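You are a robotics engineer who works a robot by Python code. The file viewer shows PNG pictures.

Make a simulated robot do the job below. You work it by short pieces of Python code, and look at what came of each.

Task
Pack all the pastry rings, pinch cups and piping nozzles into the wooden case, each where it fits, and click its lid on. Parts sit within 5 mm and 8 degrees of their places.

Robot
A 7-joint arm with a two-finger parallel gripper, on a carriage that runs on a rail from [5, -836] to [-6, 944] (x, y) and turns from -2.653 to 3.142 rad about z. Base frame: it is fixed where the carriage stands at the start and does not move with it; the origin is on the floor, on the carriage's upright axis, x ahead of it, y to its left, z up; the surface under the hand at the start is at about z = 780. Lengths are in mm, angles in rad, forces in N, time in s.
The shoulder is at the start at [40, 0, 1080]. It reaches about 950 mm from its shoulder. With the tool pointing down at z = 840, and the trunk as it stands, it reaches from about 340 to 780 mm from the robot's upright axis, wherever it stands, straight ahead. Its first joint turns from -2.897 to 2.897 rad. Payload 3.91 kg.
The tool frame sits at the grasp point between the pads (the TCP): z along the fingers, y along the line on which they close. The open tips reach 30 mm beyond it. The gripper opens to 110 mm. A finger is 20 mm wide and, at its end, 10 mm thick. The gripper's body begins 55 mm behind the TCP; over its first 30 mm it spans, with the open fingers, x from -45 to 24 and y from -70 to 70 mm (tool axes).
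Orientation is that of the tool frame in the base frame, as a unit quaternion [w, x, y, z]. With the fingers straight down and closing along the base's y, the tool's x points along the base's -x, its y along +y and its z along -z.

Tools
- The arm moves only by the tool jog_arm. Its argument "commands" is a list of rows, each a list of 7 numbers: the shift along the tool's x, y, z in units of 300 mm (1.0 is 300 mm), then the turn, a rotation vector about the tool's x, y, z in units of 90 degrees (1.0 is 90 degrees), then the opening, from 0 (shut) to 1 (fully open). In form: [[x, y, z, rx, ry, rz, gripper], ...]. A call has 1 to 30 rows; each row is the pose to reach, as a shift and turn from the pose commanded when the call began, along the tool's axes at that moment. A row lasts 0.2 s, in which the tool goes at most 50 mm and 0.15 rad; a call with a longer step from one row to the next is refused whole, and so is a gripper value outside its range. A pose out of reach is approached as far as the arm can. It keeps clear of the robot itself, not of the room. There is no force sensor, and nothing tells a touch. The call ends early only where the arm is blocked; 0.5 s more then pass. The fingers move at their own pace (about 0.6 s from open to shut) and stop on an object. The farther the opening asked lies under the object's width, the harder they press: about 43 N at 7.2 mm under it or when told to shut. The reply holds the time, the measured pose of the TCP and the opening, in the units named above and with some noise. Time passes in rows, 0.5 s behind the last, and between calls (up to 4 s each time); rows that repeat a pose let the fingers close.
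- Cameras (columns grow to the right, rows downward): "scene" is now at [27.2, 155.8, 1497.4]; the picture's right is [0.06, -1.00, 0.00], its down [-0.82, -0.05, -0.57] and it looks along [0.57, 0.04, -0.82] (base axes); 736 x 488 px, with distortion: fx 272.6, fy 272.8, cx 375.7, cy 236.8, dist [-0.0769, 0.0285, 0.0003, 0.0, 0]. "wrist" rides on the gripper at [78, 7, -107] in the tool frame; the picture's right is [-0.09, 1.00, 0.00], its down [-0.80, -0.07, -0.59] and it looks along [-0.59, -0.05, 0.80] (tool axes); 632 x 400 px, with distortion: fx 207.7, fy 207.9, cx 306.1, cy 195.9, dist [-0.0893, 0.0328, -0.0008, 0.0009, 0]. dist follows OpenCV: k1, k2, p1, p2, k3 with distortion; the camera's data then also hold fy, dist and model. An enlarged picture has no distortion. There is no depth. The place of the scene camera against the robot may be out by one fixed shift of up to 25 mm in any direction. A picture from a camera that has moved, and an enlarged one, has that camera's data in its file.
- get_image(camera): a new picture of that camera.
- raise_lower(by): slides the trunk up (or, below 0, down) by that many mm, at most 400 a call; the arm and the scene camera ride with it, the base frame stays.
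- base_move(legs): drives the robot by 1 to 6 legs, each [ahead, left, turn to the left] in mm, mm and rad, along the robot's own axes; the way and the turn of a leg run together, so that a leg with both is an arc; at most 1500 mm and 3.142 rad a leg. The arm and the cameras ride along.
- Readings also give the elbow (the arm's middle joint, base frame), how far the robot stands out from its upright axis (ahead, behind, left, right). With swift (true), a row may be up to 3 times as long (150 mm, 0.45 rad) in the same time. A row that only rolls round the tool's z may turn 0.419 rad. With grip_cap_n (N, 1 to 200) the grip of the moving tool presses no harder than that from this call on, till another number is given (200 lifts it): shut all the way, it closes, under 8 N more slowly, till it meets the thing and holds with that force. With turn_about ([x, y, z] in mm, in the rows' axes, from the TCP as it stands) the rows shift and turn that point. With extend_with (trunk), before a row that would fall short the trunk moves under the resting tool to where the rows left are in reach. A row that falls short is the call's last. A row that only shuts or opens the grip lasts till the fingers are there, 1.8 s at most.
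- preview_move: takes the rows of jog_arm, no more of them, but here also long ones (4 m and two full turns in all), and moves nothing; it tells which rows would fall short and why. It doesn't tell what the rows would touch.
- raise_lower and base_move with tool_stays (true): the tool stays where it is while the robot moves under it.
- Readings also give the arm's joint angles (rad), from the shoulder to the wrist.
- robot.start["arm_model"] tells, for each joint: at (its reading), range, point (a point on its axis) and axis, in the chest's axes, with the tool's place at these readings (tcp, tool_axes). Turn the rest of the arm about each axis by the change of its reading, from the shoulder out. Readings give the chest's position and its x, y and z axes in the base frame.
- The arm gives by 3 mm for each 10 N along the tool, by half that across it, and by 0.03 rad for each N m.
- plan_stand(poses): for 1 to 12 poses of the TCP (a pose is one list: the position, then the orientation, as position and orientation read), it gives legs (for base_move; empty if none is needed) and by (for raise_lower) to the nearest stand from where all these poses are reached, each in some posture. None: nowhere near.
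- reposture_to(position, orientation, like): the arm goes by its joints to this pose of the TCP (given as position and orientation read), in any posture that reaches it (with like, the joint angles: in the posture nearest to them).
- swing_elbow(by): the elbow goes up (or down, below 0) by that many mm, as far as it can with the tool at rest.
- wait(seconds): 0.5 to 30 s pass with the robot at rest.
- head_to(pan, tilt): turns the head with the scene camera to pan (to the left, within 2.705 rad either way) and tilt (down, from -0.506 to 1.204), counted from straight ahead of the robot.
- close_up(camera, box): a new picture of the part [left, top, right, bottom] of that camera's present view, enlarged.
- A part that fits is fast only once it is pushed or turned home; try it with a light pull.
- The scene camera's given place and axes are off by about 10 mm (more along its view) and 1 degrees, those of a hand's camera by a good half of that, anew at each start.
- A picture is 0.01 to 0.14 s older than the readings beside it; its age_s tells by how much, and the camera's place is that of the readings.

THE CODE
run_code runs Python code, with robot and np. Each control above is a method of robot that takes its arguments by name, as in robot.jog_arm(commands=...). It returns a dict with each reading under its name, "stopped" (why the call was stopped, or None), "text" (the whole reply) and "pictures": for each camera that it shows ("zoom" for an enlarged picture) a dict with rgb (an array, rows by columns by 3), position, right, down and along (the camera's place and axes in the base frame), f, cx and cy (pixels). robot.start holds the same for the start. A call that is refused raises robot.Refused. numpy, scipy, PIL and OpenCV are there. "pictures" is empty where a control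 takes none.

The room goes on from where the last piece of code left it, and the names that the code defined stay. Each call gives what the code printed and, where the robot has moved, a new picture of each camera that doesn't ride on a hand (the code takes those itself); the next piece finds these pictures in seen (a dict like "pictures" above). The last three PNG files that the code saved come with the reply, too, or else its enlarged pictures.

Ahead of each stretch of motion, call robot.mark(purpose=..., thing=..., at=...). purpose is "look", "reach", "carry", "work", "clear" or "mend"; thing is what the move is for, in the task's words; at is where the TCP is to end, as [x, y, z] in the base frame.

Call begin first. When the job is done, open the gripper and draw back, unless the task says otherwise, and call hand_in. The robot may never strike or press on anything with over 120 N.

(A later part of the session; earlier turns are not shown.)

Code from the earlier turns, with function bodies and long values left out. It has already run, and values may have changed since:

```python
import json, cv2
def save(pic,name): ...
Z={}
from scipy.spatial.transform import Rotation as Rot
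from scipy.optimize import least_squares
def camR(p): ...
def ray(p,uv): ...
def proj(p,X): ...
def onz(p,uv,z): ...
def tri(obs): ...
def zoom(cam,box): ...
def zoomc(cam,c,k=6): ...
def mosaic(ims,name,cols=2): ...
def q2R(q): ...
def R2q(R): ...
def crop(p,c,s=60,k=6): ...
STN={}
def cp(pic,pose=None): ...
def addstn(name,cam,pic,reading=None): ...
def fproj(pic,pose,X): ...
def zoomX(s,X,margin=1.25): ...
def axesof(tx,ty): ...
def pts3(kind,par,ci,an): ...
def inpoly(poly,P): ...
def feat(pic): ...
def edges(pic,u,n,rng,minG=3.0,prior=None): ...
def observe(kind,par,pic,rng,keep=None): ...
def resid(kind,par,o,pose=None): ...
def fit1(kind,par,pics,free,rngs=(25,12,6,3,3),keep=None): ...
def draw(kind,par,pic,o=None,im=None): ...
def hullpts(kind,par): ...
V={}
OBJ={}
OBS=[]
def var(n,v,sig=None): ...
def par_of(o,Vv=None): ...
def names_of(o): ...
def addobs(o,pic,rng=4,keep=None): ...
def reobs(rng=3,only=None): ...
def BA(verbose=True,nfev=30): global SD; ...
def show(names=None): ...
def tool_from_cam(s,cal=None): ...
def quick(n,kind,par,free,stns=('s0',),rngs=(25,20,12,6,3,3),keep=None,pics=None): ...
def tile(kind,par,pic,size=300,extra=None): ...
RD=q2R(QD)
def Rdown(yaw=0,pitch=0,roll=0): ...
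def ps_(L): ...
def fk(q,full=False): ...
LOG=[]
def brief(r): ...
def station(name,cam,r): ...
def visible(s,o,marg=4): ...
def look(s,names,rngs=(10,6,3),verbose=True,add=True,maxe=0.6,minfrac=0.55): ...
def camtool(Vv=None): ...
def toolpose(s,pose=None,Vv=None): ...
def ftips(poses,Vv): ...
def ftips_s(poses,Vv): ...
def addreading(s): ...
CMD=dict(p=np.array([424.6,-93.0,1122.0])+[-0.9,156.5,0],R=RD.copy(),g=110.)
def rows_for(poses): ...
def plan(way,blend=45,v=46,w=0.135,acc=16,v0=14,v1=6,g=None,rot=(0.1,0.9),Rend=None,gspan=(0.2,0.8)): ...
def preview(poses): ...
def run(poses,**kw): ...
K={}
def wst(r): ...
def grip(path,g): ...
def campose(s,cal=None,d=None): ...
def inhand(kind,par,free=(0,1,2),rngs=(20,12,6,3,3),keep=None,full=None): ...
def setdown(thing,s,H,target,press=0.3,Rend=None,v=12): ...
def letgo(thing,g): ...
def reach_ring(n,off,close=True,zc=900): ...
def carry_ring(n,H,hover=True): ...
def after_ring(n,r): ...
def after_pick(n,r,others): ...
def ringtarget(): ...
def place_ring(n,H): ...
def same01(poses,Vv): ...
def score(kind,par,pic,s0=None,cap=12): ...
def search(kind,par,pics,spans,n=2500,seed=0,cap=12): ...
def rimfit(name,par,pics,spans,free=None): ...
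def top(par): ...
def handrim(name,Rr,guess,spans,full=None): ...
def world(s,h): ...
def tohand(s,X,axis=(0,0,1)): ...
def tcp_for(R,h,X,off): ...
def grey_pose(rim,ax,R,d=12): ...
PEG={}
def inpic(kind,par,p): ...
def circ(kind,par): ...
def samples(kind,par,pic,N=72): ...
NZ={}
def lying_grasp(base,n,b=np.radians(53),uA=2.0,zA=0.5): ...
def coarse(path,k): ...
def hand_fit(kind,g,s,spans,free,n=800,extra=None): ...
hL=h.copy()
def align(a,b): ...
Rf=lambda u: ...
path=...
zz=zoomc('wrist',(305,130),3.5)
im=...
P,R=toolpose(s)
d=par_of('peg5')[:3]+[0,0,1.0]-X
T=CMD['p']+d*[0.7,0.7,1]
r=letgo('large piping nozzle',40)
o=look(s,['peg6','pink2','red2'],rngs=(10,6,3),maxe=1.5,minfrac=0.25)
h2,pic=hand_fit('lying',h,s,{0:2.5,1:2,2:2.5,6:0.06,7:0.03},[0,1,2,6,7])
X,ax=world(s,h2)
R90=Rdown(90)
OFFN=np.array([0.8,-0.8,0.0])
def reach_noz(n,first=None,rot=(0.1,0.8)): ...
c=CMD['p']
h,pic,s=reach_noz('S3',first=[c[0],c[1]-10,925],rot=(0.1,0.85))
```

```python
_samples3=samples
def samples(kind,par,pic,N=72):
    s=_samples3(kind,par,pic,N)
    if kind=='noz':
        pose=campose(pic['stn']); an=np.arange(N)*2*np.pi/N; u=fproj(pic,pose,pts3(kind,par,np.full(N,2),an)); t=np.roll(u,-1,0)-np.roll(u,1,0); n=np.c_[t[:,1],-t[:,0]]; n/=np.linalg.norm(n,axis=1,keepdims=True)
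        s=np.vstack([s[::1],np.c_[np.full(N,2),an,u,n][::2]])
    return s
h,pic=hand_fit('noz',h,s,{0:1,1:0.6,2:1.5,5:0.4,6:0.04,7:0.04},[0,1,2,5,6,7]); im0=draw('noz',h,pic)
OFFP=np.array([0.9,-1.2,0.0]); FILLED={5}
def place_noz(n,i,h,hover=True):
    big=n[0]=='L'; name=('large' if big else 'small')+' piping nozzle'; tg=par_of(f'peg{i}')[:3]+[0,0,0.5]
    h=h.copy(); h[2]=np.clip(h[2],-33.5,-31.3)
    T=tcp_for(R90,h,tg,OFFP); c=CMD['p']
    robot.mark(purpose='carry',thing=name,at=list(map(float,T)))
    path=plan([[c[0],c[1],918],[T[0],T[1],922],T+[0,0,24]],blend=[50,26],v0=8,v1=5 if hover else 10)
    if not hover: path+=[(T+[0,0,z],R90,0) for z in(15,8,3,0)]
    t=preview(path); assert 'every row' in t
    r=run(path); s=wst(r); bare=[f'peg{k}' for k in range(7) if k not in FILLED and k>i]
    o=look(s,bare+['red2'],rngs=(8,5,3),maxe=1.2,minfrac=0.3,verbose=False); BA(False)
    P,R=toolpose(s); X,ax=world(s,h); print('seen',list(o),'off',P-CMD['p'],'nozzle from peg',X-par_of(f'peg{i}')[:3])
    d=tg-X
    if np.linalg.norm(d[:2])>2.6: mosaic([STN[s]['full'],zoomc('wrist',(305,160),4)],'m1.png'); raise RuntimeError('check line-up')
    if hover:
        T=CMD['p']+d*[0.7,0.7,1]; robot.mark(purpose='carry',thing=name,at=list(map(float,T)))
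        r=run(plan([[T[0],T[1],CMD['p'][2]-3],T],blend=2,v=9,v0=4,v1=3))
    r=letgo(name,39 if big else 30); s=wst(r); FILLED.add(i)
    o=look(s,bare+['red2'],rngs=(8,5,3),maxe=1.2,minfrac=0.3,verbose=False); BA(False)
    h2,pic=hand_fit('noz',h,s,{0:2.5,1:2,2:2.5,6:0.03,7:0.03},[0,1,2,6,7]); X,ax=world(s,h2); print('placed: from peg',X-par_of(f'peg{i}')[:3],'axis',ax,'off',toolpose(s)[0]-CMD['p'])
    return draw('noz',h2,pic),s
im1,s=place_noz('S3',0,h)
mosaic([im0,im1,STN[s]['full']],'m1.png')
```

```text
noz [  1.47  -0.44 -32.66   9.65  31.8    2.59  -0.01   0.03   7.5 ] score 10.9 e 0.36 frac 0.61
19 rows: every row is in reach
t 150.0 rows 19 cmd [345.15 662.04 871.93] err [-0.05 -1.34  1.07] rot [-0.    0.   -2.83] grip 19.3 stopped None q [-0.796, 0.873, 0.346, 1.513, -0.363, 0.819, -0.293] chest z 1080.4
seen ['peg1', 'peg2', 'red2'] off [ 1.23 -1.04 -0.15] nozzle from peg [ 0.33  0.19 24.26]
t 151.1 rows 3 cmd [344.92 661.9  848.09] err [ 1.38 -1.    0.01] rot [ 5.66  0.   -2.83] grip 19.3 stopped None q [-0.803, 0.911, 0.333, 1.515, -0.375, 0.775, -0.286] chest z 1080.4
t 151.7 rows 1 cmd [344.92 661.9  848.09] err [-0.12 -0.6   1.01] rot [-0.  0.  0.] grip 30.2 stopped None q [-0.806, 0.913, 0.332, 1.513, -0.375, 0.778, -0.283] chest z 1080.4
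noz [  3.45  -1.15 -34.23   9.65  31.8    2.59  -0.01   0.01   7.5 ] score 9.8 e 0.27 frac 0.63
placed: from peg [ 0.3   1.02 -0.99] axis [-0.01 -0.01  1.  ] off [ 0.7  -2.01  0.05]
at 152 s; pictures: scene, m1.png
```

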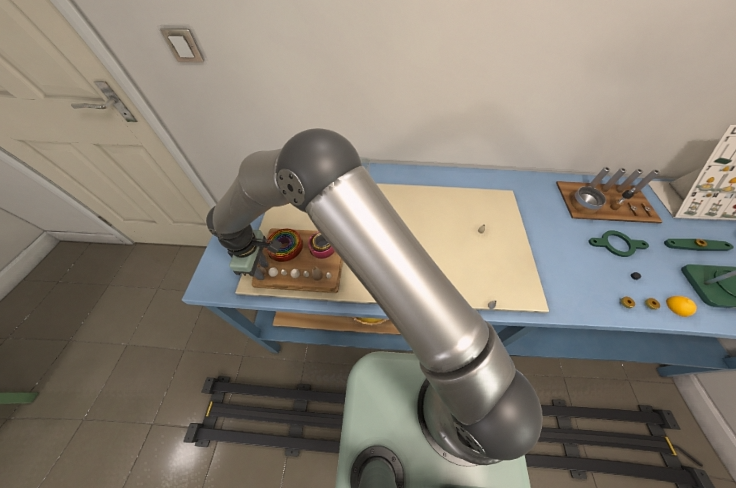

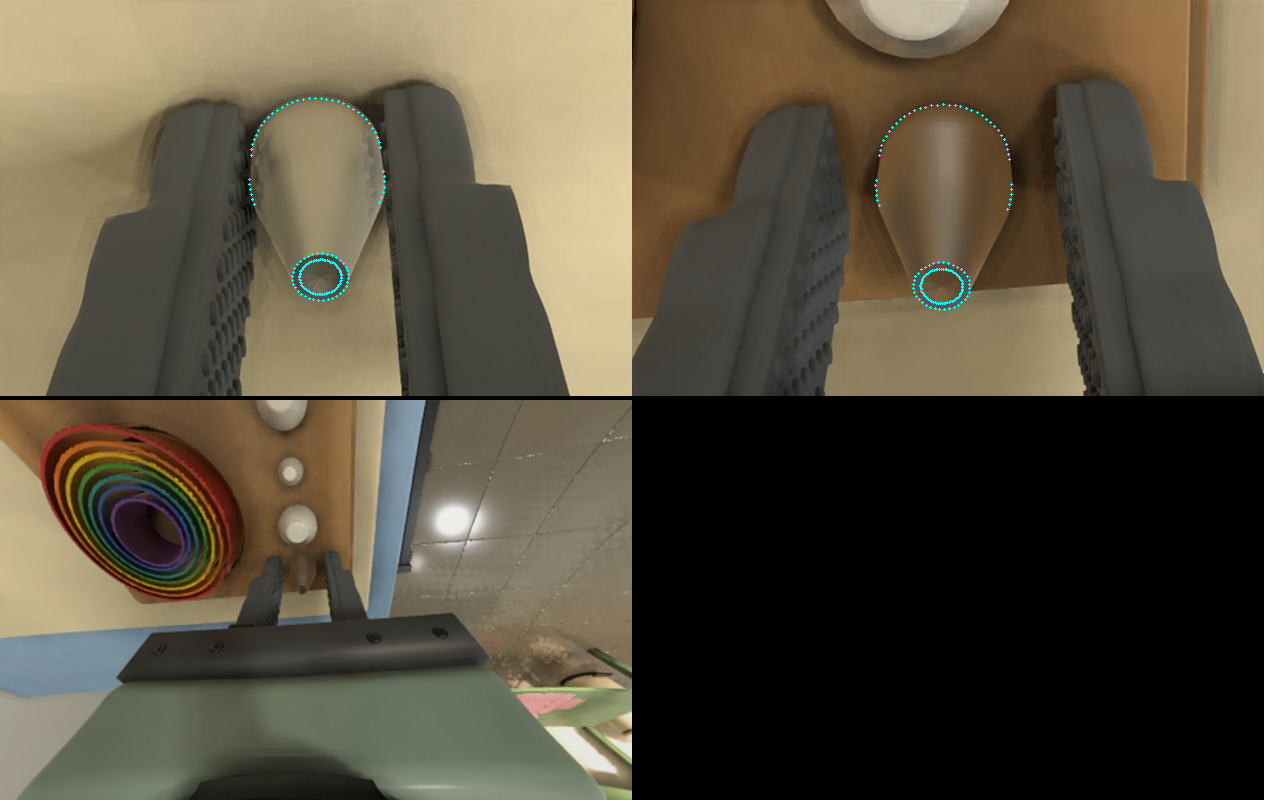

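```python
OFFN=np.array([0.3,-1.1,-0.3]); OFFP=np.array([0.9,-1.4,0.1])
def reach_noz(n,first=None,rot=(0.1,0.8)):
    p=NZ[n]; big=n[0]=='L'; T=np.array([p[0],p[1],V['zmat']+2.4+30])-OFFN; c=CMD['p']
    robot.mark(purpose='reach',thing=('large' if big else 'small')+' piping nozzle',at=list(map(float,T)))
    path=plan([first if first is not None else [c[0],c[1],918],[T[0],T[1],905],T],blend=[30,32],v0=8,v1=3,Rend=R90,rot=rot,g=43 if big else 32,gspan=(0.16,0.161))
    t=preview(path); assert 'every row' in t
    r=run(grip(path+[path[-1]],0)[:-2]+[(path[-1][0],R90,0)]); s=wst(r)
    z=V['zmat']-np.mean([toolpose(s)[0][2],r['position'][2],CMD['p'][2]-0.3])
    g=p.copy(); g[:3]=[0,0,z]; g[3:6]=(14.94,44,4.55) if big else (9.65,31.8,2.55); g[8]=10.2 if big else 7.5
    h,pic=hand_fit('noz',g,s,{0:2.5,1:1,6:0.03,7:0.03},[0,1,6,7]); print('world',world(s,h)[0],'off',toolpose(s)[0]-CMD['p'])
    assert abs(r['grip_width']-2*g[3])<1.5 and abs(h[0])<4 and np.abs(h[6:8]).max()<0.07
    return h,pic,s
h,pic,s=reach_noz('L1'); im0=draw('noz',h,pic)
im1,s=place_noz('L1',1,h,hover=False)
mosaic([im0,im1],'m1.png')
```

```text
16 rows: every row is in reach
t 157.9 rows 17 cmd [344.78 255.45 826.29] err [ 1.22 -0.95 -0.09] rot [ 1.41 -1.41  0.  ] grip 29.0 stopped None q [-0.178, 0.565, 0.14, 2.442, -0.494, 0.155, -0.785] chest z 1080.4
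noz [  1.23  -0.33 -32.24  14.94  44.     4.55  -0.02   0.02  10.2 ] score 10.4 e 0.4 frac 0.57
world [346.51 254.62 793.07] off [ 1.34 -2.04 -0.99]
18 rows: every row is in reach
t 161.8 rows 18 cmd [345.58 630.43 847.53] err [ 0.92 -2.13  0.07] rot [-2.83  2.83 -2.83] grip 29.0 stopped None q [-0.745, 0.867, 0.356, 1.623, -0.412, 0.73, -0.271] chest z 1080.4
seen ['peg2', 'peg3', 'red2'] off [ 1.21 -1.59  0.85] nozzle from peg [ 0.29 -0.3   1.24]
t 162.3 rows 1 cmd [345.58 630.43 847.53] err [ 0.92 -2.23 -0.03] rot [-2.83  2.83 -2.83] grip 38.8 stopped None q [-0.745, 0.867, 0.356, 1.623, -0.412, 0.73, -0.271] chest z 1080.4
noz [  2.07  -0.41 -33.83  14.94  44.     4.55  -0.01   0.    10.2 ] score 11.4 e 0.23 frac 0.79
placed: from peg [ 0.54  0.54 -0.13] axis [-0.   -0.01  1.  ] off [ 1.36 -1.71  1.05]
at 162 s; pictures: scene, m1.png
```

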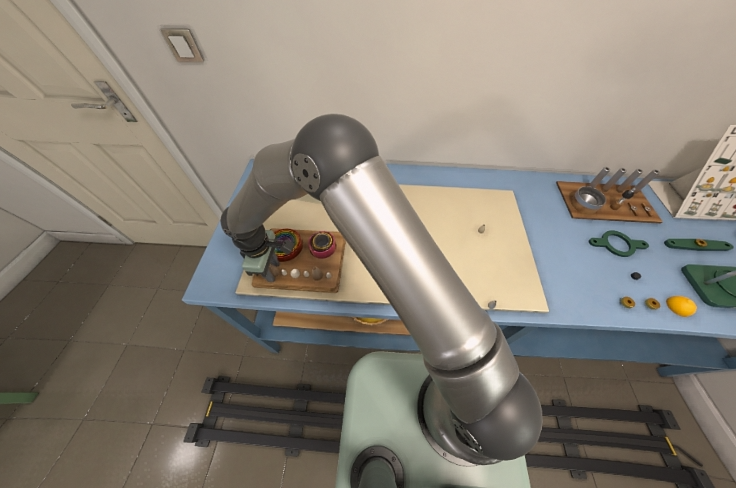

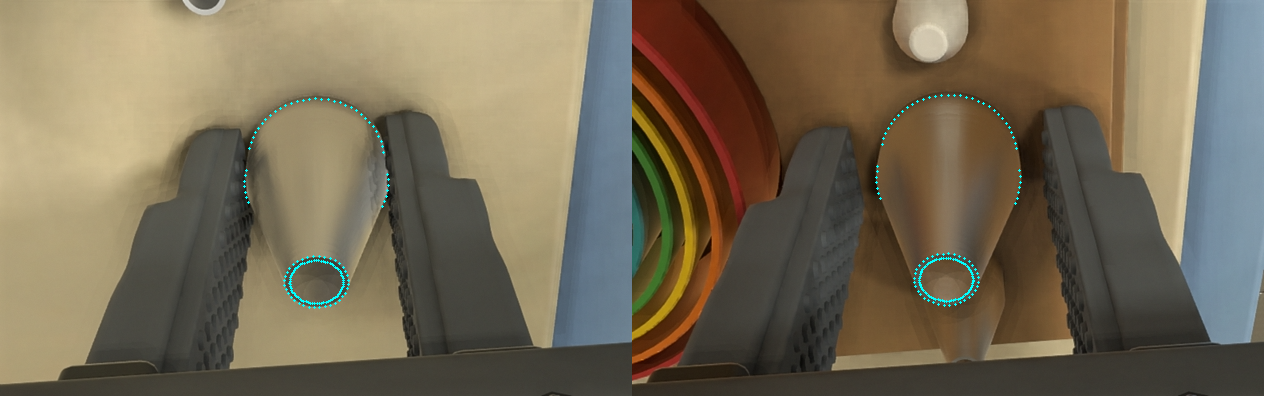

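```python
OFFN=np.array([0.8,-1.4,-0.3]); OFFP=np.array([1.1,-1.5,0.5])
h,pic,s=reach_noz('S4'); im0=draw('noz',h,pic)
im1,s=place_noz('S4',2,h,hover=False)
mosaic([im0,im1],'m1.png')
```

```text
22 rows: every row is in reach
t 168.8 rows 23 cmd [552.33  11.44 826.32] err [-0.93 -0.84 -0.32] rot [ 1.41 -1.41 -2.83] grip 19.0 stopped None q [0.517, 0.852, 0.319, 1.737, -0.417, 0.62, -1.522] chest z 1080.4
noz [  0.15  -0.06 -32.04   9.65  31.8    2.55  -0.01   0.02   7.5 ] score 12.0 e 0.51 frac 0.79
world [553.8    8.69 792.92] off [ 1.35 -2.91 -1.36]
24 rows: every row is in reach
t 173.9 rows 24 cmd [345.84 599.66 846.91] err [ 1.66 -1.96  0.19] rot [ 1.41 -1.41 -2.83] grip 19.0 stopped None q [-0.698, 0.822, 0.36, 1.726, -0.429, 0.672, -0.276] chest z 1080.4
seen ['peg3', 'peg4', 'red2'] off [ 1.82 -1.47  0.44] nozzle from peg [0.77 0.08 0.42]
t 174.7 rows 1 cmd [345.84 599.66 846.91] err [ 1.66 -1.86  0.09] rot [ 1.41 -1.41 -2.83] grip 30.0 stopped None q [-0.698, 0.822, 0.36, 1.726, -0.429, 0.672, -0.276] chest z 1080.4
noz [  1.21  -0.2  -32.27   9.65  31.8    2.55  -0.04   0.     7.5 ] score 11.8 e 0.23 frac 0.66
placed: from peg [0.89 1.22 0.17] axis [-0.   -0.04  1.  ] off [ 1.83 -1.4   0.41]
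at 175 s; pictures: scene, m1.png
```

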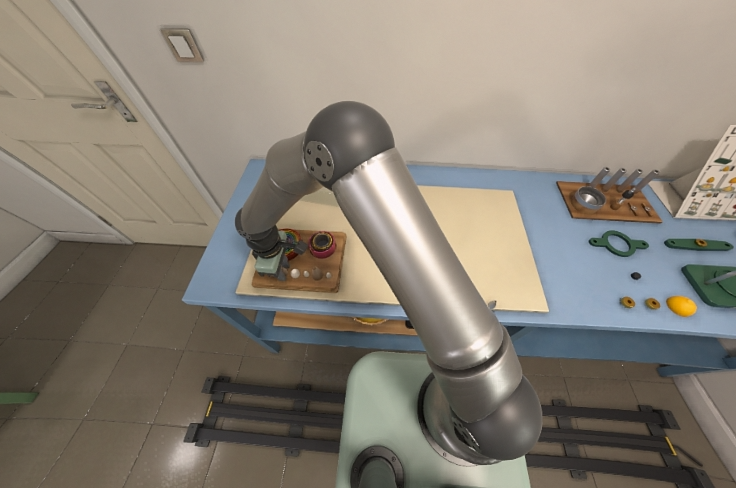

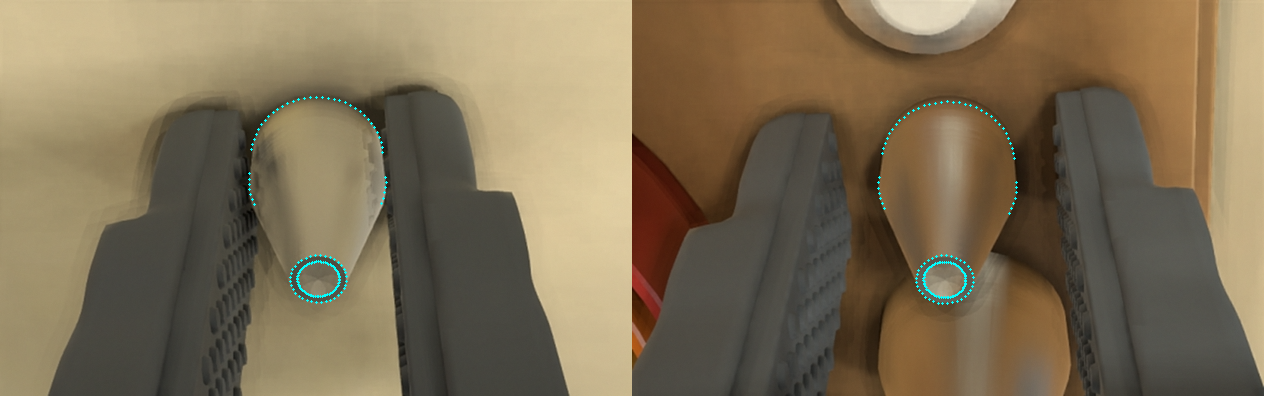

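```python
OFFN=np.array([1.0,-1.7,-0.4]); OFFP=np.array([1.4,-1.5,0.4])
_plan=plan
def plan_via(via,bl):
    def f(way,blend,**k):
        if len(way)==3: way=[way[0],via,way[1],way[2]]; blend=[blend[0],bl,blend[1]]
        return _plan(way,blend=blend,**k)
    return f
plan=plan_via([375,190,915],150)
try:
    h,pic,s=reach_noz('S2'); im0=draw('noz',h,pic)
    im1,s=place_noz('S2',4,h,hover=False)
finally: plan=_plan
mosaic([im0,im1],'m1.png')
```

```text
20 rows: every row is in reach
t 180.7 rows 21 cmd [298.47  20.16 826.41] err [ 0.63 -1.06  1.39] rot [ 2.83  2.83 -1.41] grip 18.3 stopped None q [0.578, 0.539, 0.096, 2.52, -0.506, 0.099, -1.56] chest z 1080.4
noz [ -0.32   0.24 -33.38   9.65  31.8    2.55   0.    -0.03   7.5 ] score 10.8 e 0.59 frac 0.7
world [300.22  18.22 793.68] off [ 2.08 -1.7   0.65]
22 rows: every row is in reach
t 185.5 rows 22 cmd [346.34 536.47 848.37] err [ 0.16 -2.57 -1.17] rot [-2.83  2.83  0.  ] grip 18.3 stopped None q [-0.588, 0.744, 0.379, 1.909, -0.473, 0.581, -0.291] chest z 1080.4
seen ['peg6'] off [ 1.61 -1.73 -1.41] nozzle from peg [ 0.13 -0.32 -1.32]
t 186.0 rows 1 cmd [346.34 536.47 848.37] err [ 0.16 -2.67 -1.17] rot [-2.83  2.83  0.  ] grip 29.5 stopped None q [-0.588, 0.744, 0.379, 1.909, -0.473, 0.581, -0.291] chest z 1080.4
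noz [ -0.52   0.1  -32.9    9.65  31.8    2.55  -0.01  -0.     7.5 ] score 9.5 e 0.38 frac 0.64
placed: from peg [ 0.2  -0.59 -0.9 ] axis [ 0.   -0.01  1.  ] off [ 1.54 -1.81 -1.45]
at 186 s; pictures: scene, m1.png
```

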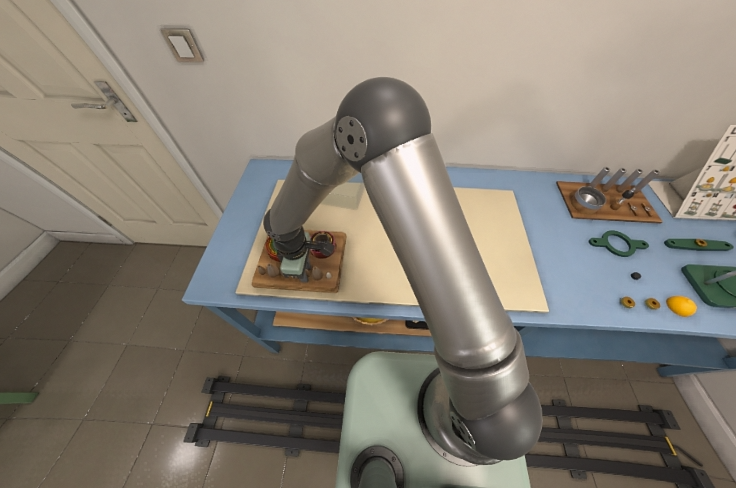

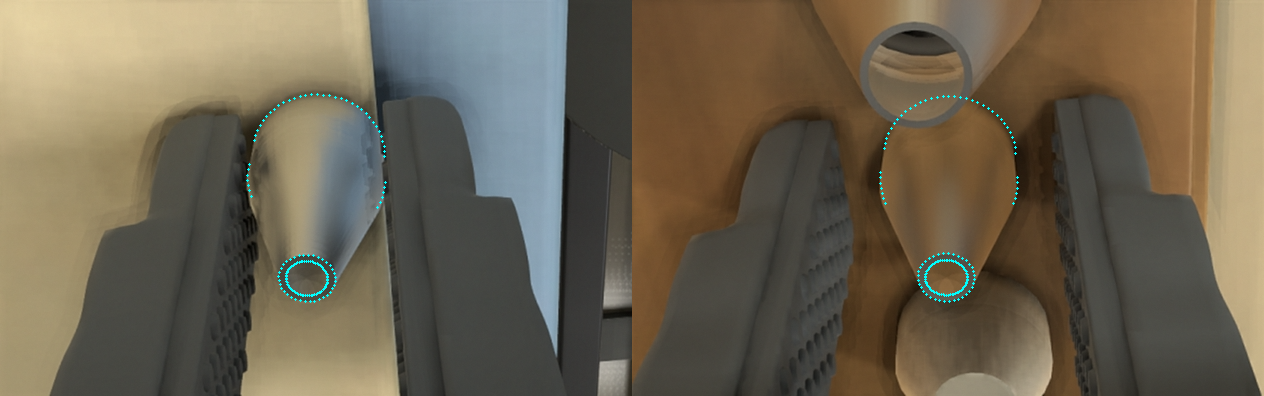

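```python
OFFN=np.array([1.2,-1.7,-0.3]); OFFP=np.array([1.4,-1.7,0.0])
h,pic,s=reach_noz('S1'); im0=draw('noz',h,pic)
K['L2_'+s]=zoomX(s,hullpts('noz',NZ['L2']),2)
im1,s=place_noz('S1',6,h,hover=False)
mosaic([im0,im1,STN[s]['full']],'m1.png')
R90=Rdown(90)
print(ps_([((290,193,825),R90),((290,193,905),R90),((347,566,847),R90),((347,566,920),R90),((347,470,920),R90),((715,515,890),RD),((715,515,960),RD),((410,566,910),RD),((410,566,980),RD)]))
```

```text
15 rows: every row is in reach
t 191.1 rows 16 cmd [357.09 210.4  826.31] err [-0.39 -2.7  -0.81] rot [ 1.41 -1.41  0.  ] grip 18.9 stopped None q [0.003, 0.567, 0.176, 2.44, -0.581, 0.168, -0.848] chest z 1080.4
noz [  0.5   -0.12 -32.68   9.65  31.8    2.55  -0.03   0.     7.5 ] score 10.5 e 0.16 frac 0.65
world [357.29 207.88 794.67] off [ 0.06 -3.04  1.04]
16 rows: every row is in reach
t 194.6 rows 16 cmd [346.1  471.54 848.09] err [ 1.1  -1.44  0.01] rot [-0.   -2.83  0.  ] grip 18.9 stopped None q [-0.485, 0.665, 0.372, 2.082, -0.511, 0.478, -0.326] chest z 1080.4
seen [] off [ 0.87 -1.47  0.7 ] nozzle from peg [-0.46  0.28  1.22]
t 195.2 rows 1 cmd [346.1  471.54 848.09] err [ 1.8  -1.94  0.51] rot [-0.   -2.83  0.  ] grip 30.0 stopped None q [-0.483, 0.667, 0.372, 2.082, -0.511, 0.478, -0.326] chest z 1080.4
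noz [  0.85   0.45 -33.11   9.65  31.8    2.55  -0.03   0.     7.5 ] score 11.8 e 0.29 frac 0.74
placed: from peg [-0.65 -0.3   1.15] axis [-0.01 -0.03  1.  ] off [ 1.23 -2.37  1.06]
legs: [[-1.4, 230.0, 0.0]]
by: 0.0
at 195 s; pictures: scene, m1.png
```

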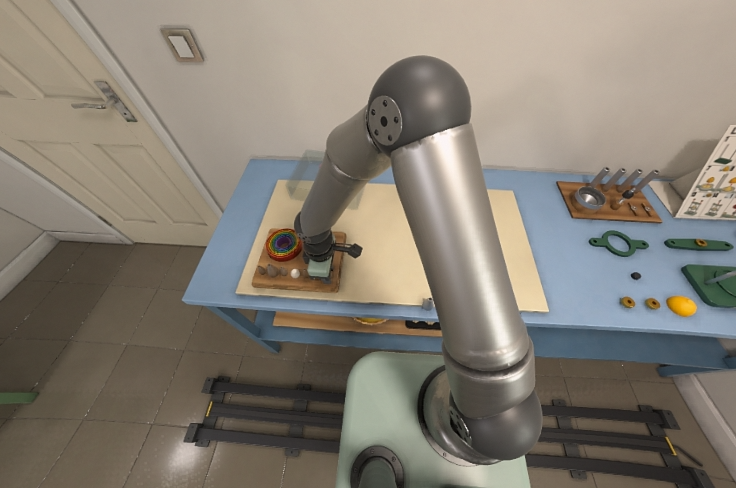

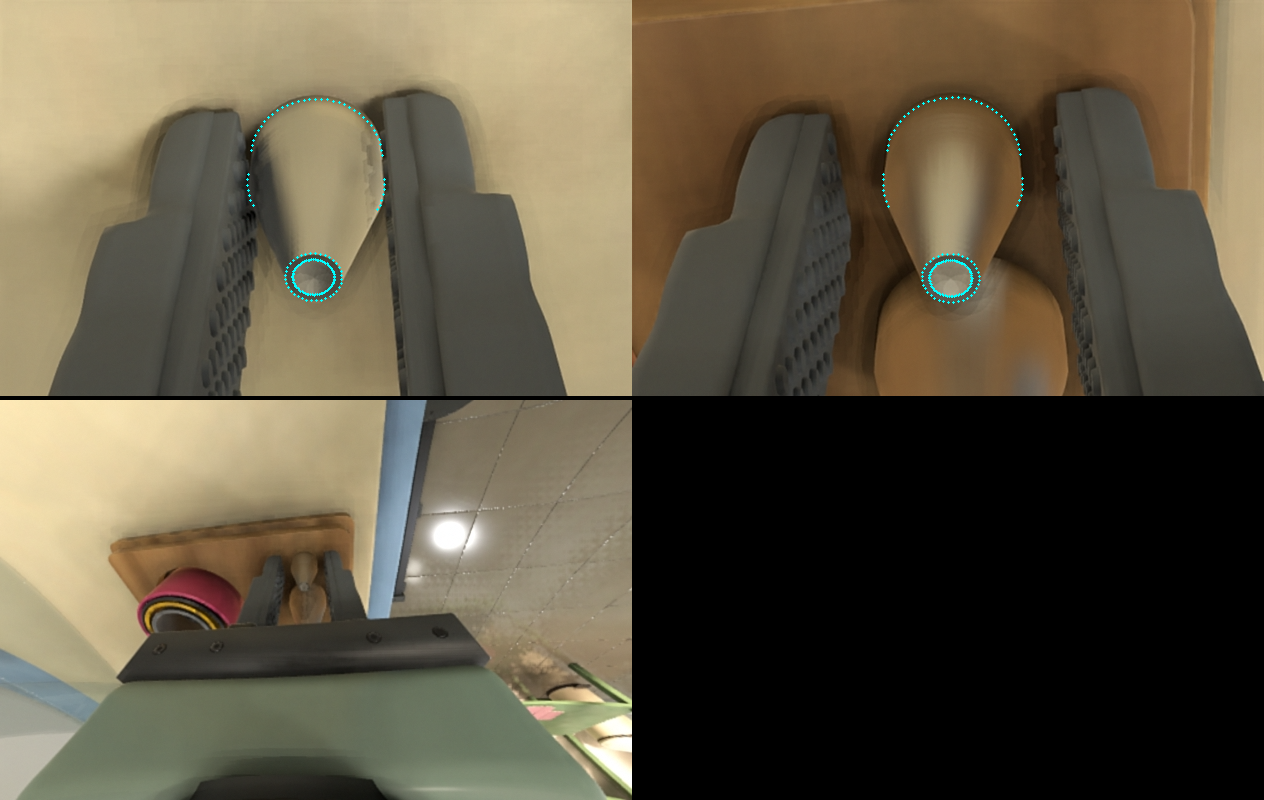

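```python
K['case_'+s]=zoomc('wrist',(240,150),2.2); K['case_'+s]['stn']=s
robot.mark(purpose='reach',thing='large piping nozzle',at=[290.3,193.2,825.7])
c=CMD['p']; path=plan([[c[0],c[1],915],[352,215,905]],blend=[32],v0=8,v1=8,g=43,gspan=(0.3,0.301)); t=preview(path); assert 'every row' in t
r=run(path); before=r
r=robot.base_move(legs=[[-1.4,230,0]],tool_stays=True); LOG.append(r); print(r['text'])
s=wst(r); S4_=station('s4','scene',r)
o=look(s,['pink2','red2'],rngs=(10,6,3),maxe=1.5,minfrac=0.3); BA(False); print('tool',toolpose(s)[0],'cmd before',CMD['p'])
mosaic([STN[s]['full'],zoomc('scene',proj(cp(S4_),[410,566,820])[0],5)],'m1.png')
```

```text
11 rows: every row is in reach
t 197.9 rows 11 cmd [352. 215. 905.] err [ 0.6 -1.1  0.6] rot [ 0.    2.83 -2.83] grip 42.7 stopped None q [0.26, 0.34, 0.476, 2.456, -0.384, 0.412, -1.023] chest z 1080.4
time_s: 203.2
position: [353.4, 212.0, 905.6]
orientation: [-0.001, -0.706, 0.708, 0.001]
grip_width: 42.7
joint angles: [0.899, 0.405, 0.442, 2.332, -0.38, 0.473, -1.716]
elbow: [162.3, 252.1, 1417.5]
trunk travel left (down, up): [-525.0, 65.0]
robot x, y, heading: [1.1, 381.8, 0.004]
stands out: [411.0, 209.0, 770.0, 1431.0]
chest position: [-1.7, 385.1, 1080.8]
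chest axes: [[1.0, 0.0, -0.0001], [0.0, 1.0, -0.0001], [0.0001, 0.0001, 1.0]]
head pan, tilt: [0.063, 0.963]
tool [353.27 211.65 905.72] cmd before [352. 215. 905.]
at 203 s; pictures: scene, m1.png
```

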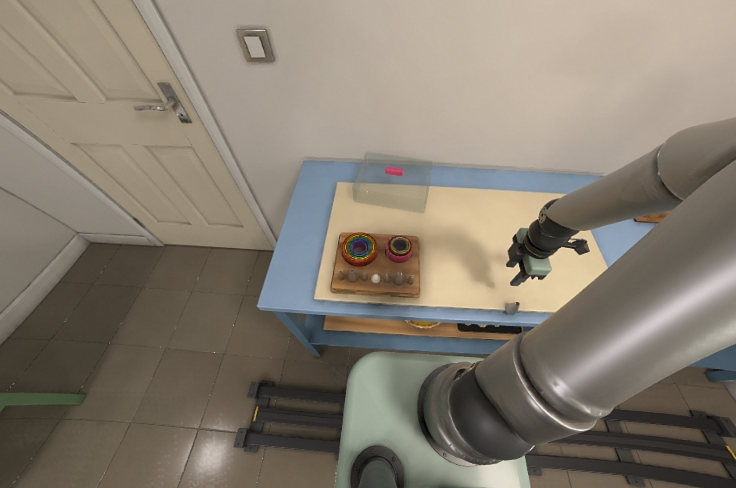

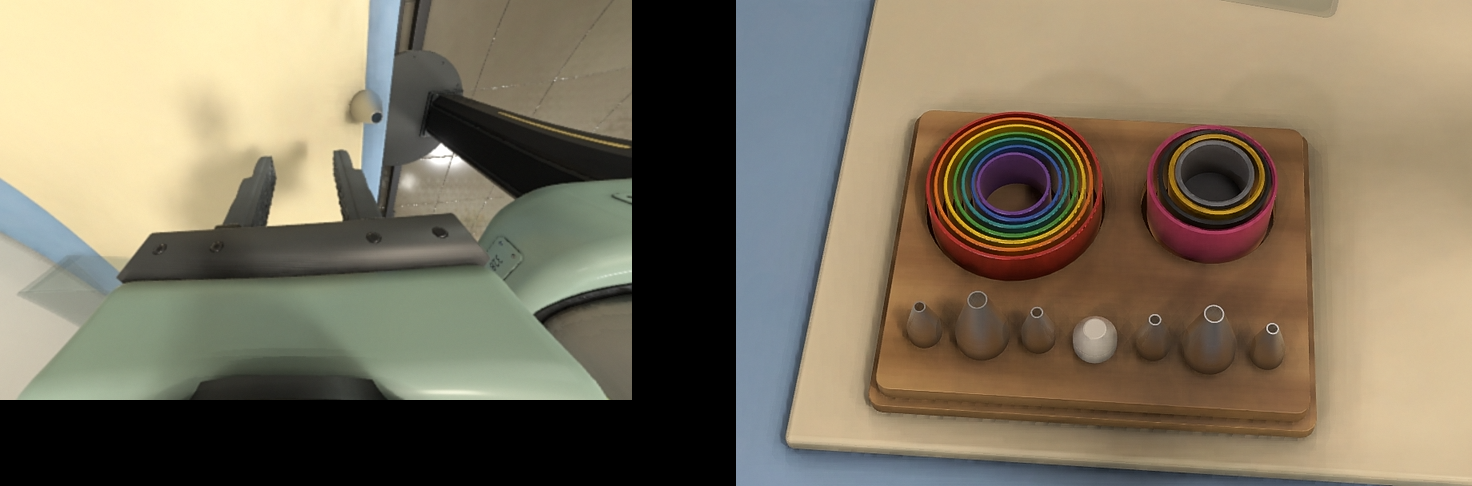

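```python
for n,X,k in [('lid_s4',[715,520,830],5.5),('case_s4',[410,566,820],5.5)]:
    K[n]=zoomc('scene',proj(cp(S4_),X)[0],k); K[n]['stn']='s4'
look('s4',['red2','pink2','peg3'],rngs=(8,5,3),maxe=1.2,minfrac=0.3); BA(False)
g=NZ['L2'].copy(); g[3:6]=(14.94,44,4.55); g[8]=10.2; x,tl=tohand(s,g[:3]); g[:3]=x; g[6:8]=tl
hh,pic=hand_fit('noz',g,s,{0:3,1:3},[0,1]); X,_=world(s,hh); print('L2',X,NZ['L2'][:3]); im0=draw('noz',hh,pic)
CMD['p']=0.5*(toolpose(s)[0]+np.array(r['position']))
T=np.r_[0.5*(X[:2]+NZ['L2'][:2]),V['zmat']+32.6]
robot.mark(purpose='reach',thing='large piping nozzle',at=list(map(float,T)))
path=plan([[T[0],T[1],895],T],blend=[24],v0=10,v1=3); t=preview(path); assert 'every row' in t
r=run(grip(path,0)); s=wst(r)
z=V['zmat']-np.mean([toolpose(s)[0][2],r['position'][2],CMD['p'][2]])
g[:3]=[0,0,z]; g[6:8]=0
h,pic=hand_fit('noz',g,s,{0:2.5,1:1,6:0.03,7:0.03},[0,1,6,7]); print('world',world(s,h)[0],'off',toolpose(s)[0]-CMD['p'])
mosaic([im0,draw('noz',h,pic)],'m1.png')
```

```text
s4 red2 shift [0.07 0.46] e 0.51 frac 0.66 
s4 pink2 shift [-0.01  0.47] e 0.37 frac 0.74 
s4 peg3 shift [-0.22  0.64] e 0.28 frac 0.89 
noz [ -18.49   62.58 -112.57   14.94   44.      4.55    0.      0.     10.2 ] score 11.1 e 0.25 frac 0.77
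L2 [290.31 193.58 793.3 ] [290.3  193.22 793.3 ]
7 rows: every row is in reach
t 207.4 rows 8 cmd [290.3 193.4 826.2] err [-0.7  1.4 -0.6] rot [ 0.    2.83 -2.83] grip 29.5 stopped None q [0.799, 0.56, 0.164, 2.459, -0.585, 0.159, -1.649] chest z 1080.8
noz [ -1.15   0.16 -32.48  14.94  44.     4.55   0.    -0.03  10.2 ] score 9.7 e 0.28 frac 0.58
world [290.99 193.2  793.96] off [0.95 0.94 0.23]
at 207 s; pictures: scene, m1.png
```

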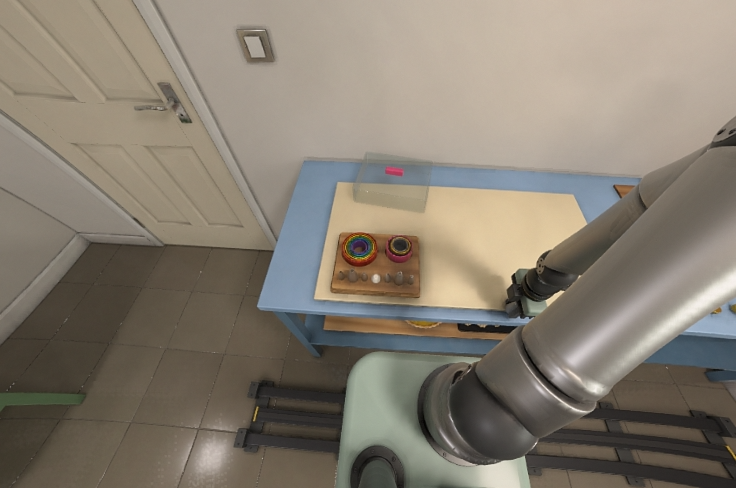

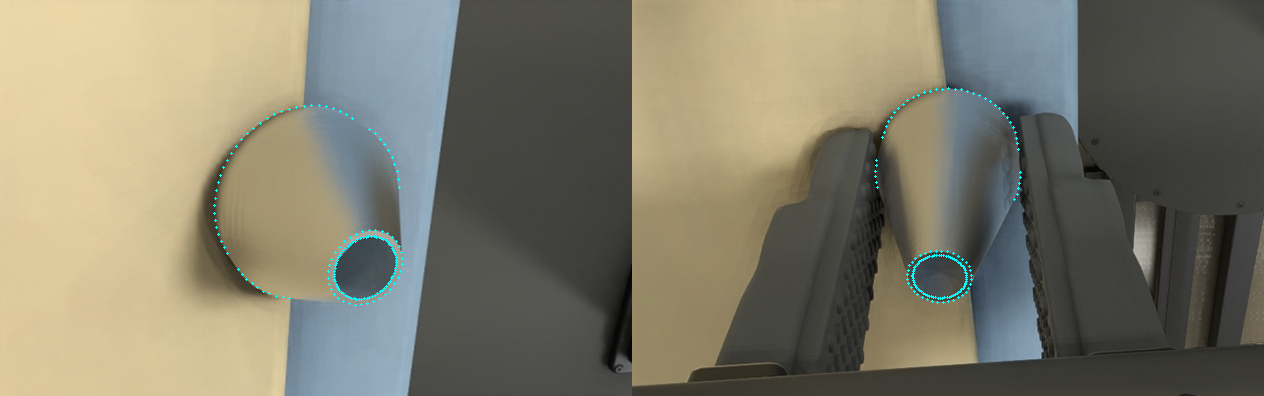

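```python
OFFP=np.array([0.3,1.0,0.0])
plan=plan_via([375,370,920],120)
try:
    _look=look
    look=lambda s,names,**k:_look(s,list(names)+['pink2'],**k)
    im1,s=place_noz('L2',3,h,hover=True)
finally: plan=_plan; look=_look
mosaic([im1,STN[s]['full']],'m1.png')
mosaic([K['lid_s4'],K['case_s4'],K['lid_w2'],K['lid_w28']],'m2.png')
```

```text
15 rows: every row is in reach
t 211.2 rows 15 cmd [347.1  566.56 871.85] err [-0.   -1.76  0.95] rot [ 0.    5.66 -2.83] grip 29.5 stopped None q [-0.148, 0.501, 0.426, 2.339, -0.529, 0.396, -0.545] chest z 1080.8
seen ['pink2'] off [-0.42 -0.26  0.4 ] nozzle from peg [-0.97 -1.19 24.92]
t 212.4 rows 4 cmd [347.77 567.43 847.45] err [-0.07 -0.23  1.25] rot [ 0.    5.66 -2.83] grip 29.5 stopped None q [-0.213, 0.56, 0.356, 2.332, -0.581, 0.335, -0.494] chest z 1080.8
t 213.0 rows 1 cmd [347.77 567.43 847.45] err [-0.47  1.27 -0.55] rot [ 0.    5.66 -2.83] grip 38.6 stopped None q [-0.215, 0.562, 0.353, 2.332, -0.585, 0.333, -0.492] chest z 1080.8
noz [  0.44  -0.1  -33.26  14.94  44.     4.55  -0.01   0.01  10.2 ] score 11.5 e 0.26 frac 0.7
placed: from peg [ 0.18  1.58 -0.13] axis [-0.   -0.01  1.  ] off [-0.22  0.07  0.54]
at 213 s; pictures: scene, m1.png, m2.png
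```

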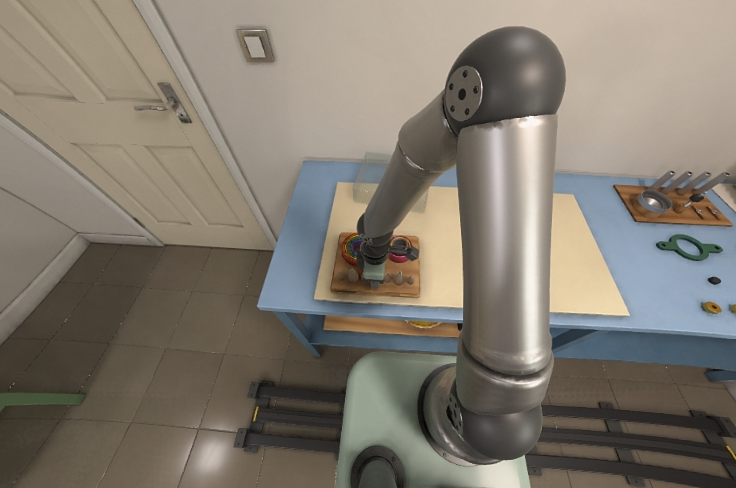

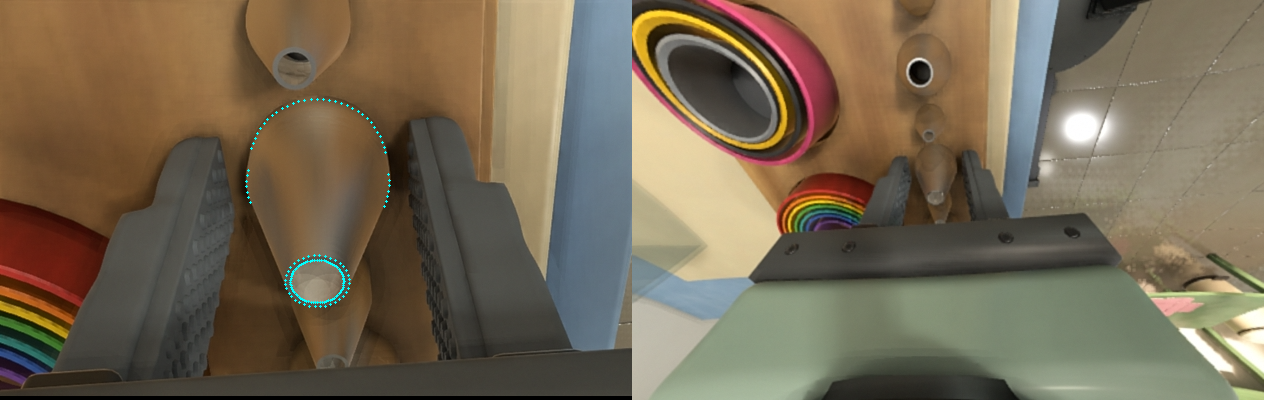

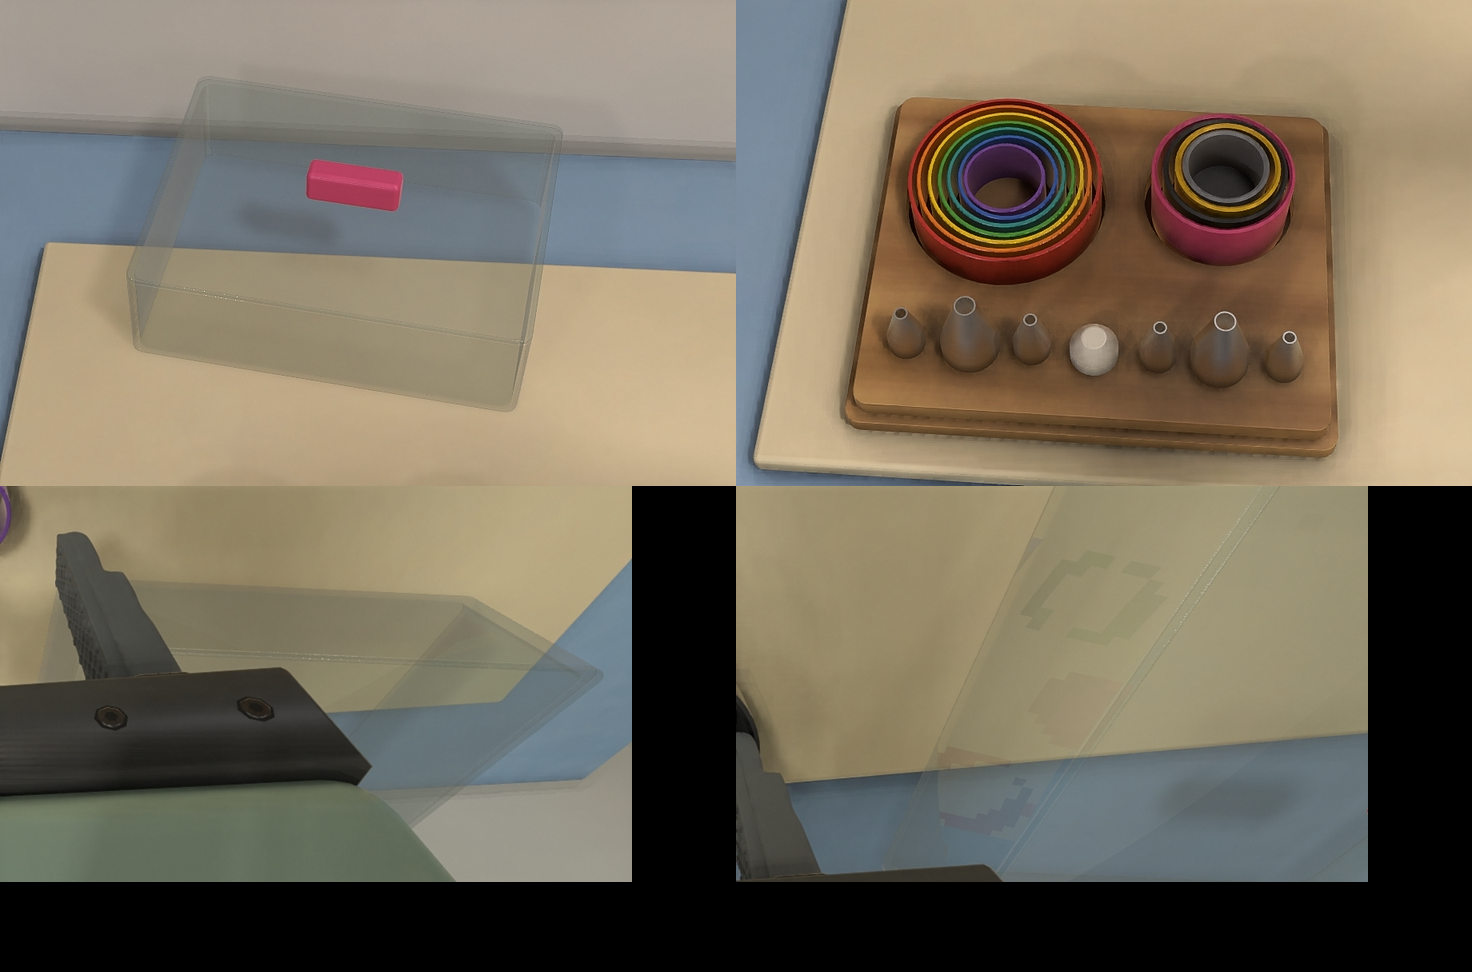

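```python
# boxes: par=[x,y,z0,a,b,h,tx,ty,yaw,r]; a along x, b along y (half sizes), r = rounding of the edges
def boxR(par): return axesof(par[6],par[7])@Rot.from_euler('z',par[8]).as_matrix()
BE=[((sx,-1,sz),(sx,1,sz)) for sz in(0,1) for sx in(-1,1)]+[((-1,sy,sz),(1,sy,sz)) for sz in(0,1) for sy in(-1,1)]+[((sx,sy,0),(sx,sy,1)) for sx in(-1,1) for sy in(-1,1)]
BA_=np.array([e[0] for e in BE],float); BB_=np.array([e[1] for e in BE],float)
def boxpts(par,ei,t):
    r=par[9]; L=BA_[ei]*(1-t[:,None])+BB_[ei]*t[:,None]
    L=np.c_[L[:,0]*(par[3]-r),L[:,1]*(par[4]-r),r+L[:,2]*(par[5]-2*r)]
    return np.array(par[:3])+L@boxR(par).T
def boxsamples(par,pic,which='sil',N=24,lim=0.08):
    pose=campose(pic['stn']); cam=boxR(par).T@(pose[0]-par[:3]); out=[]
    def facevis(k,v): return (cam[k]*v>par[3+k]) if k<2 else (cam[2]>par[5] if v else cam[2]<0)
    for i,(a,b) in enumerate(BE):
        fs=[facevis(k,a[k]) for k in range(3) if a[k]==b[k]]
        if which=='sil' and sum(fs)!=1: continue
        if which!='sil' and i not in which: continue
        n_=N if i<8 else N//3; t=np.linspace(lim,1-lim,n_); X=boxpts(par,np.full(n_,i),t)
        dep=((X-pose[0])@pose[1])[:,2]; u=fproj(pic,pose,X); ok=dep>30
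        if ok.sum()<3: continue
        d=u[ok][-1]-u[ok][0]; n=np.array([d[1],-d[0]])/np.linalg.norm(d)
        cen=np.array(par[:3])+boxR(par)@[0,0,par[5]/2]; m=X[ok][ok.sum()//2]; inn=fproj(pic,pose,np.array([m,m+(cen-m)*0.01]))
        if (inn[1]-inn[0])@n>0: n=-n
        for j in np.where(ok)[0]: out.append((i,t[j],*(u[j]+n*par[9]*pic['f']/dep[j]),*n))
    return np.array(out).reshape(-1,6)
def boxuv(par,pic,ei,t,n):
    pose=campose(pic['stn']); X=boxpts(par,ei,t); dep=((X-pose[0])@pose[1])[:,2]
    return fproj(pic,pose,X)+n*(par[9]*pic['f']/dep)[:,None]
def boxfit(par,pics,free,rngs=(10,6,4,3,2),which='sil',minG=1.5,name='',keep=None):
    par=np.array(par,float)
    for rng in rngs:
        O=[]
        for k,p in enumerate(pics):
            s=boxsamples(par,p,which[k] if isinstance(which,list) and not np.isscalar(which[0]) else which)
            if keep is not None and len(s): s=s[keep(s,p)]
            if not len(s): continue
            m,ok=edges(p,s[:,2:4],s[:,4:6],rng,minG=minG); O.append((p,s[ok,0].astype(int),s[ok,1],m[ok],s[ok,4:6]))
        def f(x):
            q=par.copy(); q[free]=x; return np.concatenate([((boxuv(q,p,ei,t,n)-m)*n).sum(1) for p,ei,t,m,n in O])
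        r=least_squares(f,par[free],loss='cauchy',f_scale=max(0.5,rng/5),x_scale=[0.01 if i in(6,7,8) else 1 for i in free]); par[free]=r.x
    print(name,par[:6],'tilt',par[6:8].round(4)*1000,'yaw deg',round(np.degrees(par[8]),2),'r',round(par[9],2),'e',round(float(np.median(np.abs(r.fun))*1.48),2),[len(o[1]) for o in O]); return par
def boxdraw(par,pic,which='sil',im=None,col=(0,255,255)):
    im=pic['rgb'].copy() if im is None else im
    for s in boxsamples(par,pic,which):
        if abs(s[2])<5000 and abs(s[3])<5000: cv2.circle(im,(int(round(s[2]*8)),int(round(s[3]*8))),9,col,-1,cv2.LINE_AA,3)
    return im
zc=V['zcase']; TOP=(2,3,6,7)
c=onz(cp(K['case_s4']),[(163,97),(592,118),(594,432),(116,403)],zc); print(c,c.mean(0))
CP=[Z['f'],K['case_s1'],K['case_s4'],K['case_w2'],K['peg_w1'],K['pegs_w7']]+[K[k] for k in K if k.startswith('case_w') and k!='case_w2']
CASE=boxfit([*c.mean(0)[:2],zc-10,94,119.5,10,0,0,0.006,0],CP,[0,1,3,4,8],rngs=(5,4,3,2),which=TOP,name='top')
SLAB=boxfit([*CASE[:2],V['zmat'],98,123.5,10,0,0,CASE[8],0.7],CP,[0,1,3,4,5,8],rngs=(5,4,3,2),which=TOP,name='ledge')
mosaic([cv2.resize(boxdraw(SLAB,p,TOP,boxdraw(CASE,p,TOP),(255,0,255)),(736,486)) for p in [CP[0],CP[2],CP[3],CP[-1]]],'m1.png')
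LPICS=[Z['g'],K['lid_s1'],K['lid_s4'],K['lid_w1']]
kn,_=tri([(cp(Z['g']),(372,199)),(cp(K['lid_s1']),(375,190)),(cp(K['lid_s4']),(355,185)),(cp(K['lid_w1']),(303,266))]); print(kn,_)
KNOB=boxfit([kn[0],kn[1],kn[2]-10,8,30,20,0,0,-0.14,2.5],LPICS,[0,1,2,3,4,5,8],name='knob')
LID=boxfit([KNOB[0],KNOB[1],V['zmat'],97.5,123,KNOB[2]-V['zmat'],0,0,KNOB[8],2],LPICS+[K['lid_w2']],[0,1,3,4,5,8],name='lid')
mosaic([cv2.resize(boxdraw(LID,p,'sil',boxdraw(KNOB,p)),(736,486)) for p in LPICS],'m2.png')
```

```text
[[500.29 688.85 814.86]
 [502.9  444.06 814.86]
 [312.86 446.77 814.86]
 [311.48 684.91 814.86]] [406.88 566.15 814.86]
top [407.31 566.67 804.86  94.87 119.89  10.  ] tilt [0. 0.] yaw deg 0.35 r 0.0 e 0.26 [90, 83, 86, 10, 10, 46, 16]
ledge [406.15 566.09 793.59  99.   124.31   9.81] tilt [0. 0.] yaw deg 0.37 r 0.7 e 0.33 [46, 32, 57, 9, 8, 17, 18]
[727.36 528.69 871.1 ] [0.6042974976801442, 0.16885633283013957, 0.4533039540288252, 0.3314561843671315]
knob [729.29 529.82 858.42   8.33  29.46  21.13] tilt [0. 0.] yaw deg -8.28 r 2.5 e 0.12 [90, 105, 101, 57]
lid [728.14 529.53 793.59 100.44 125.31  65.83] tilt [0. 0.] yaw deg -8.34 r 2.0 e 0.21 [85, 90, 88, 64, 36]
at 213 s; pictures: m1.png, m2.png
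```

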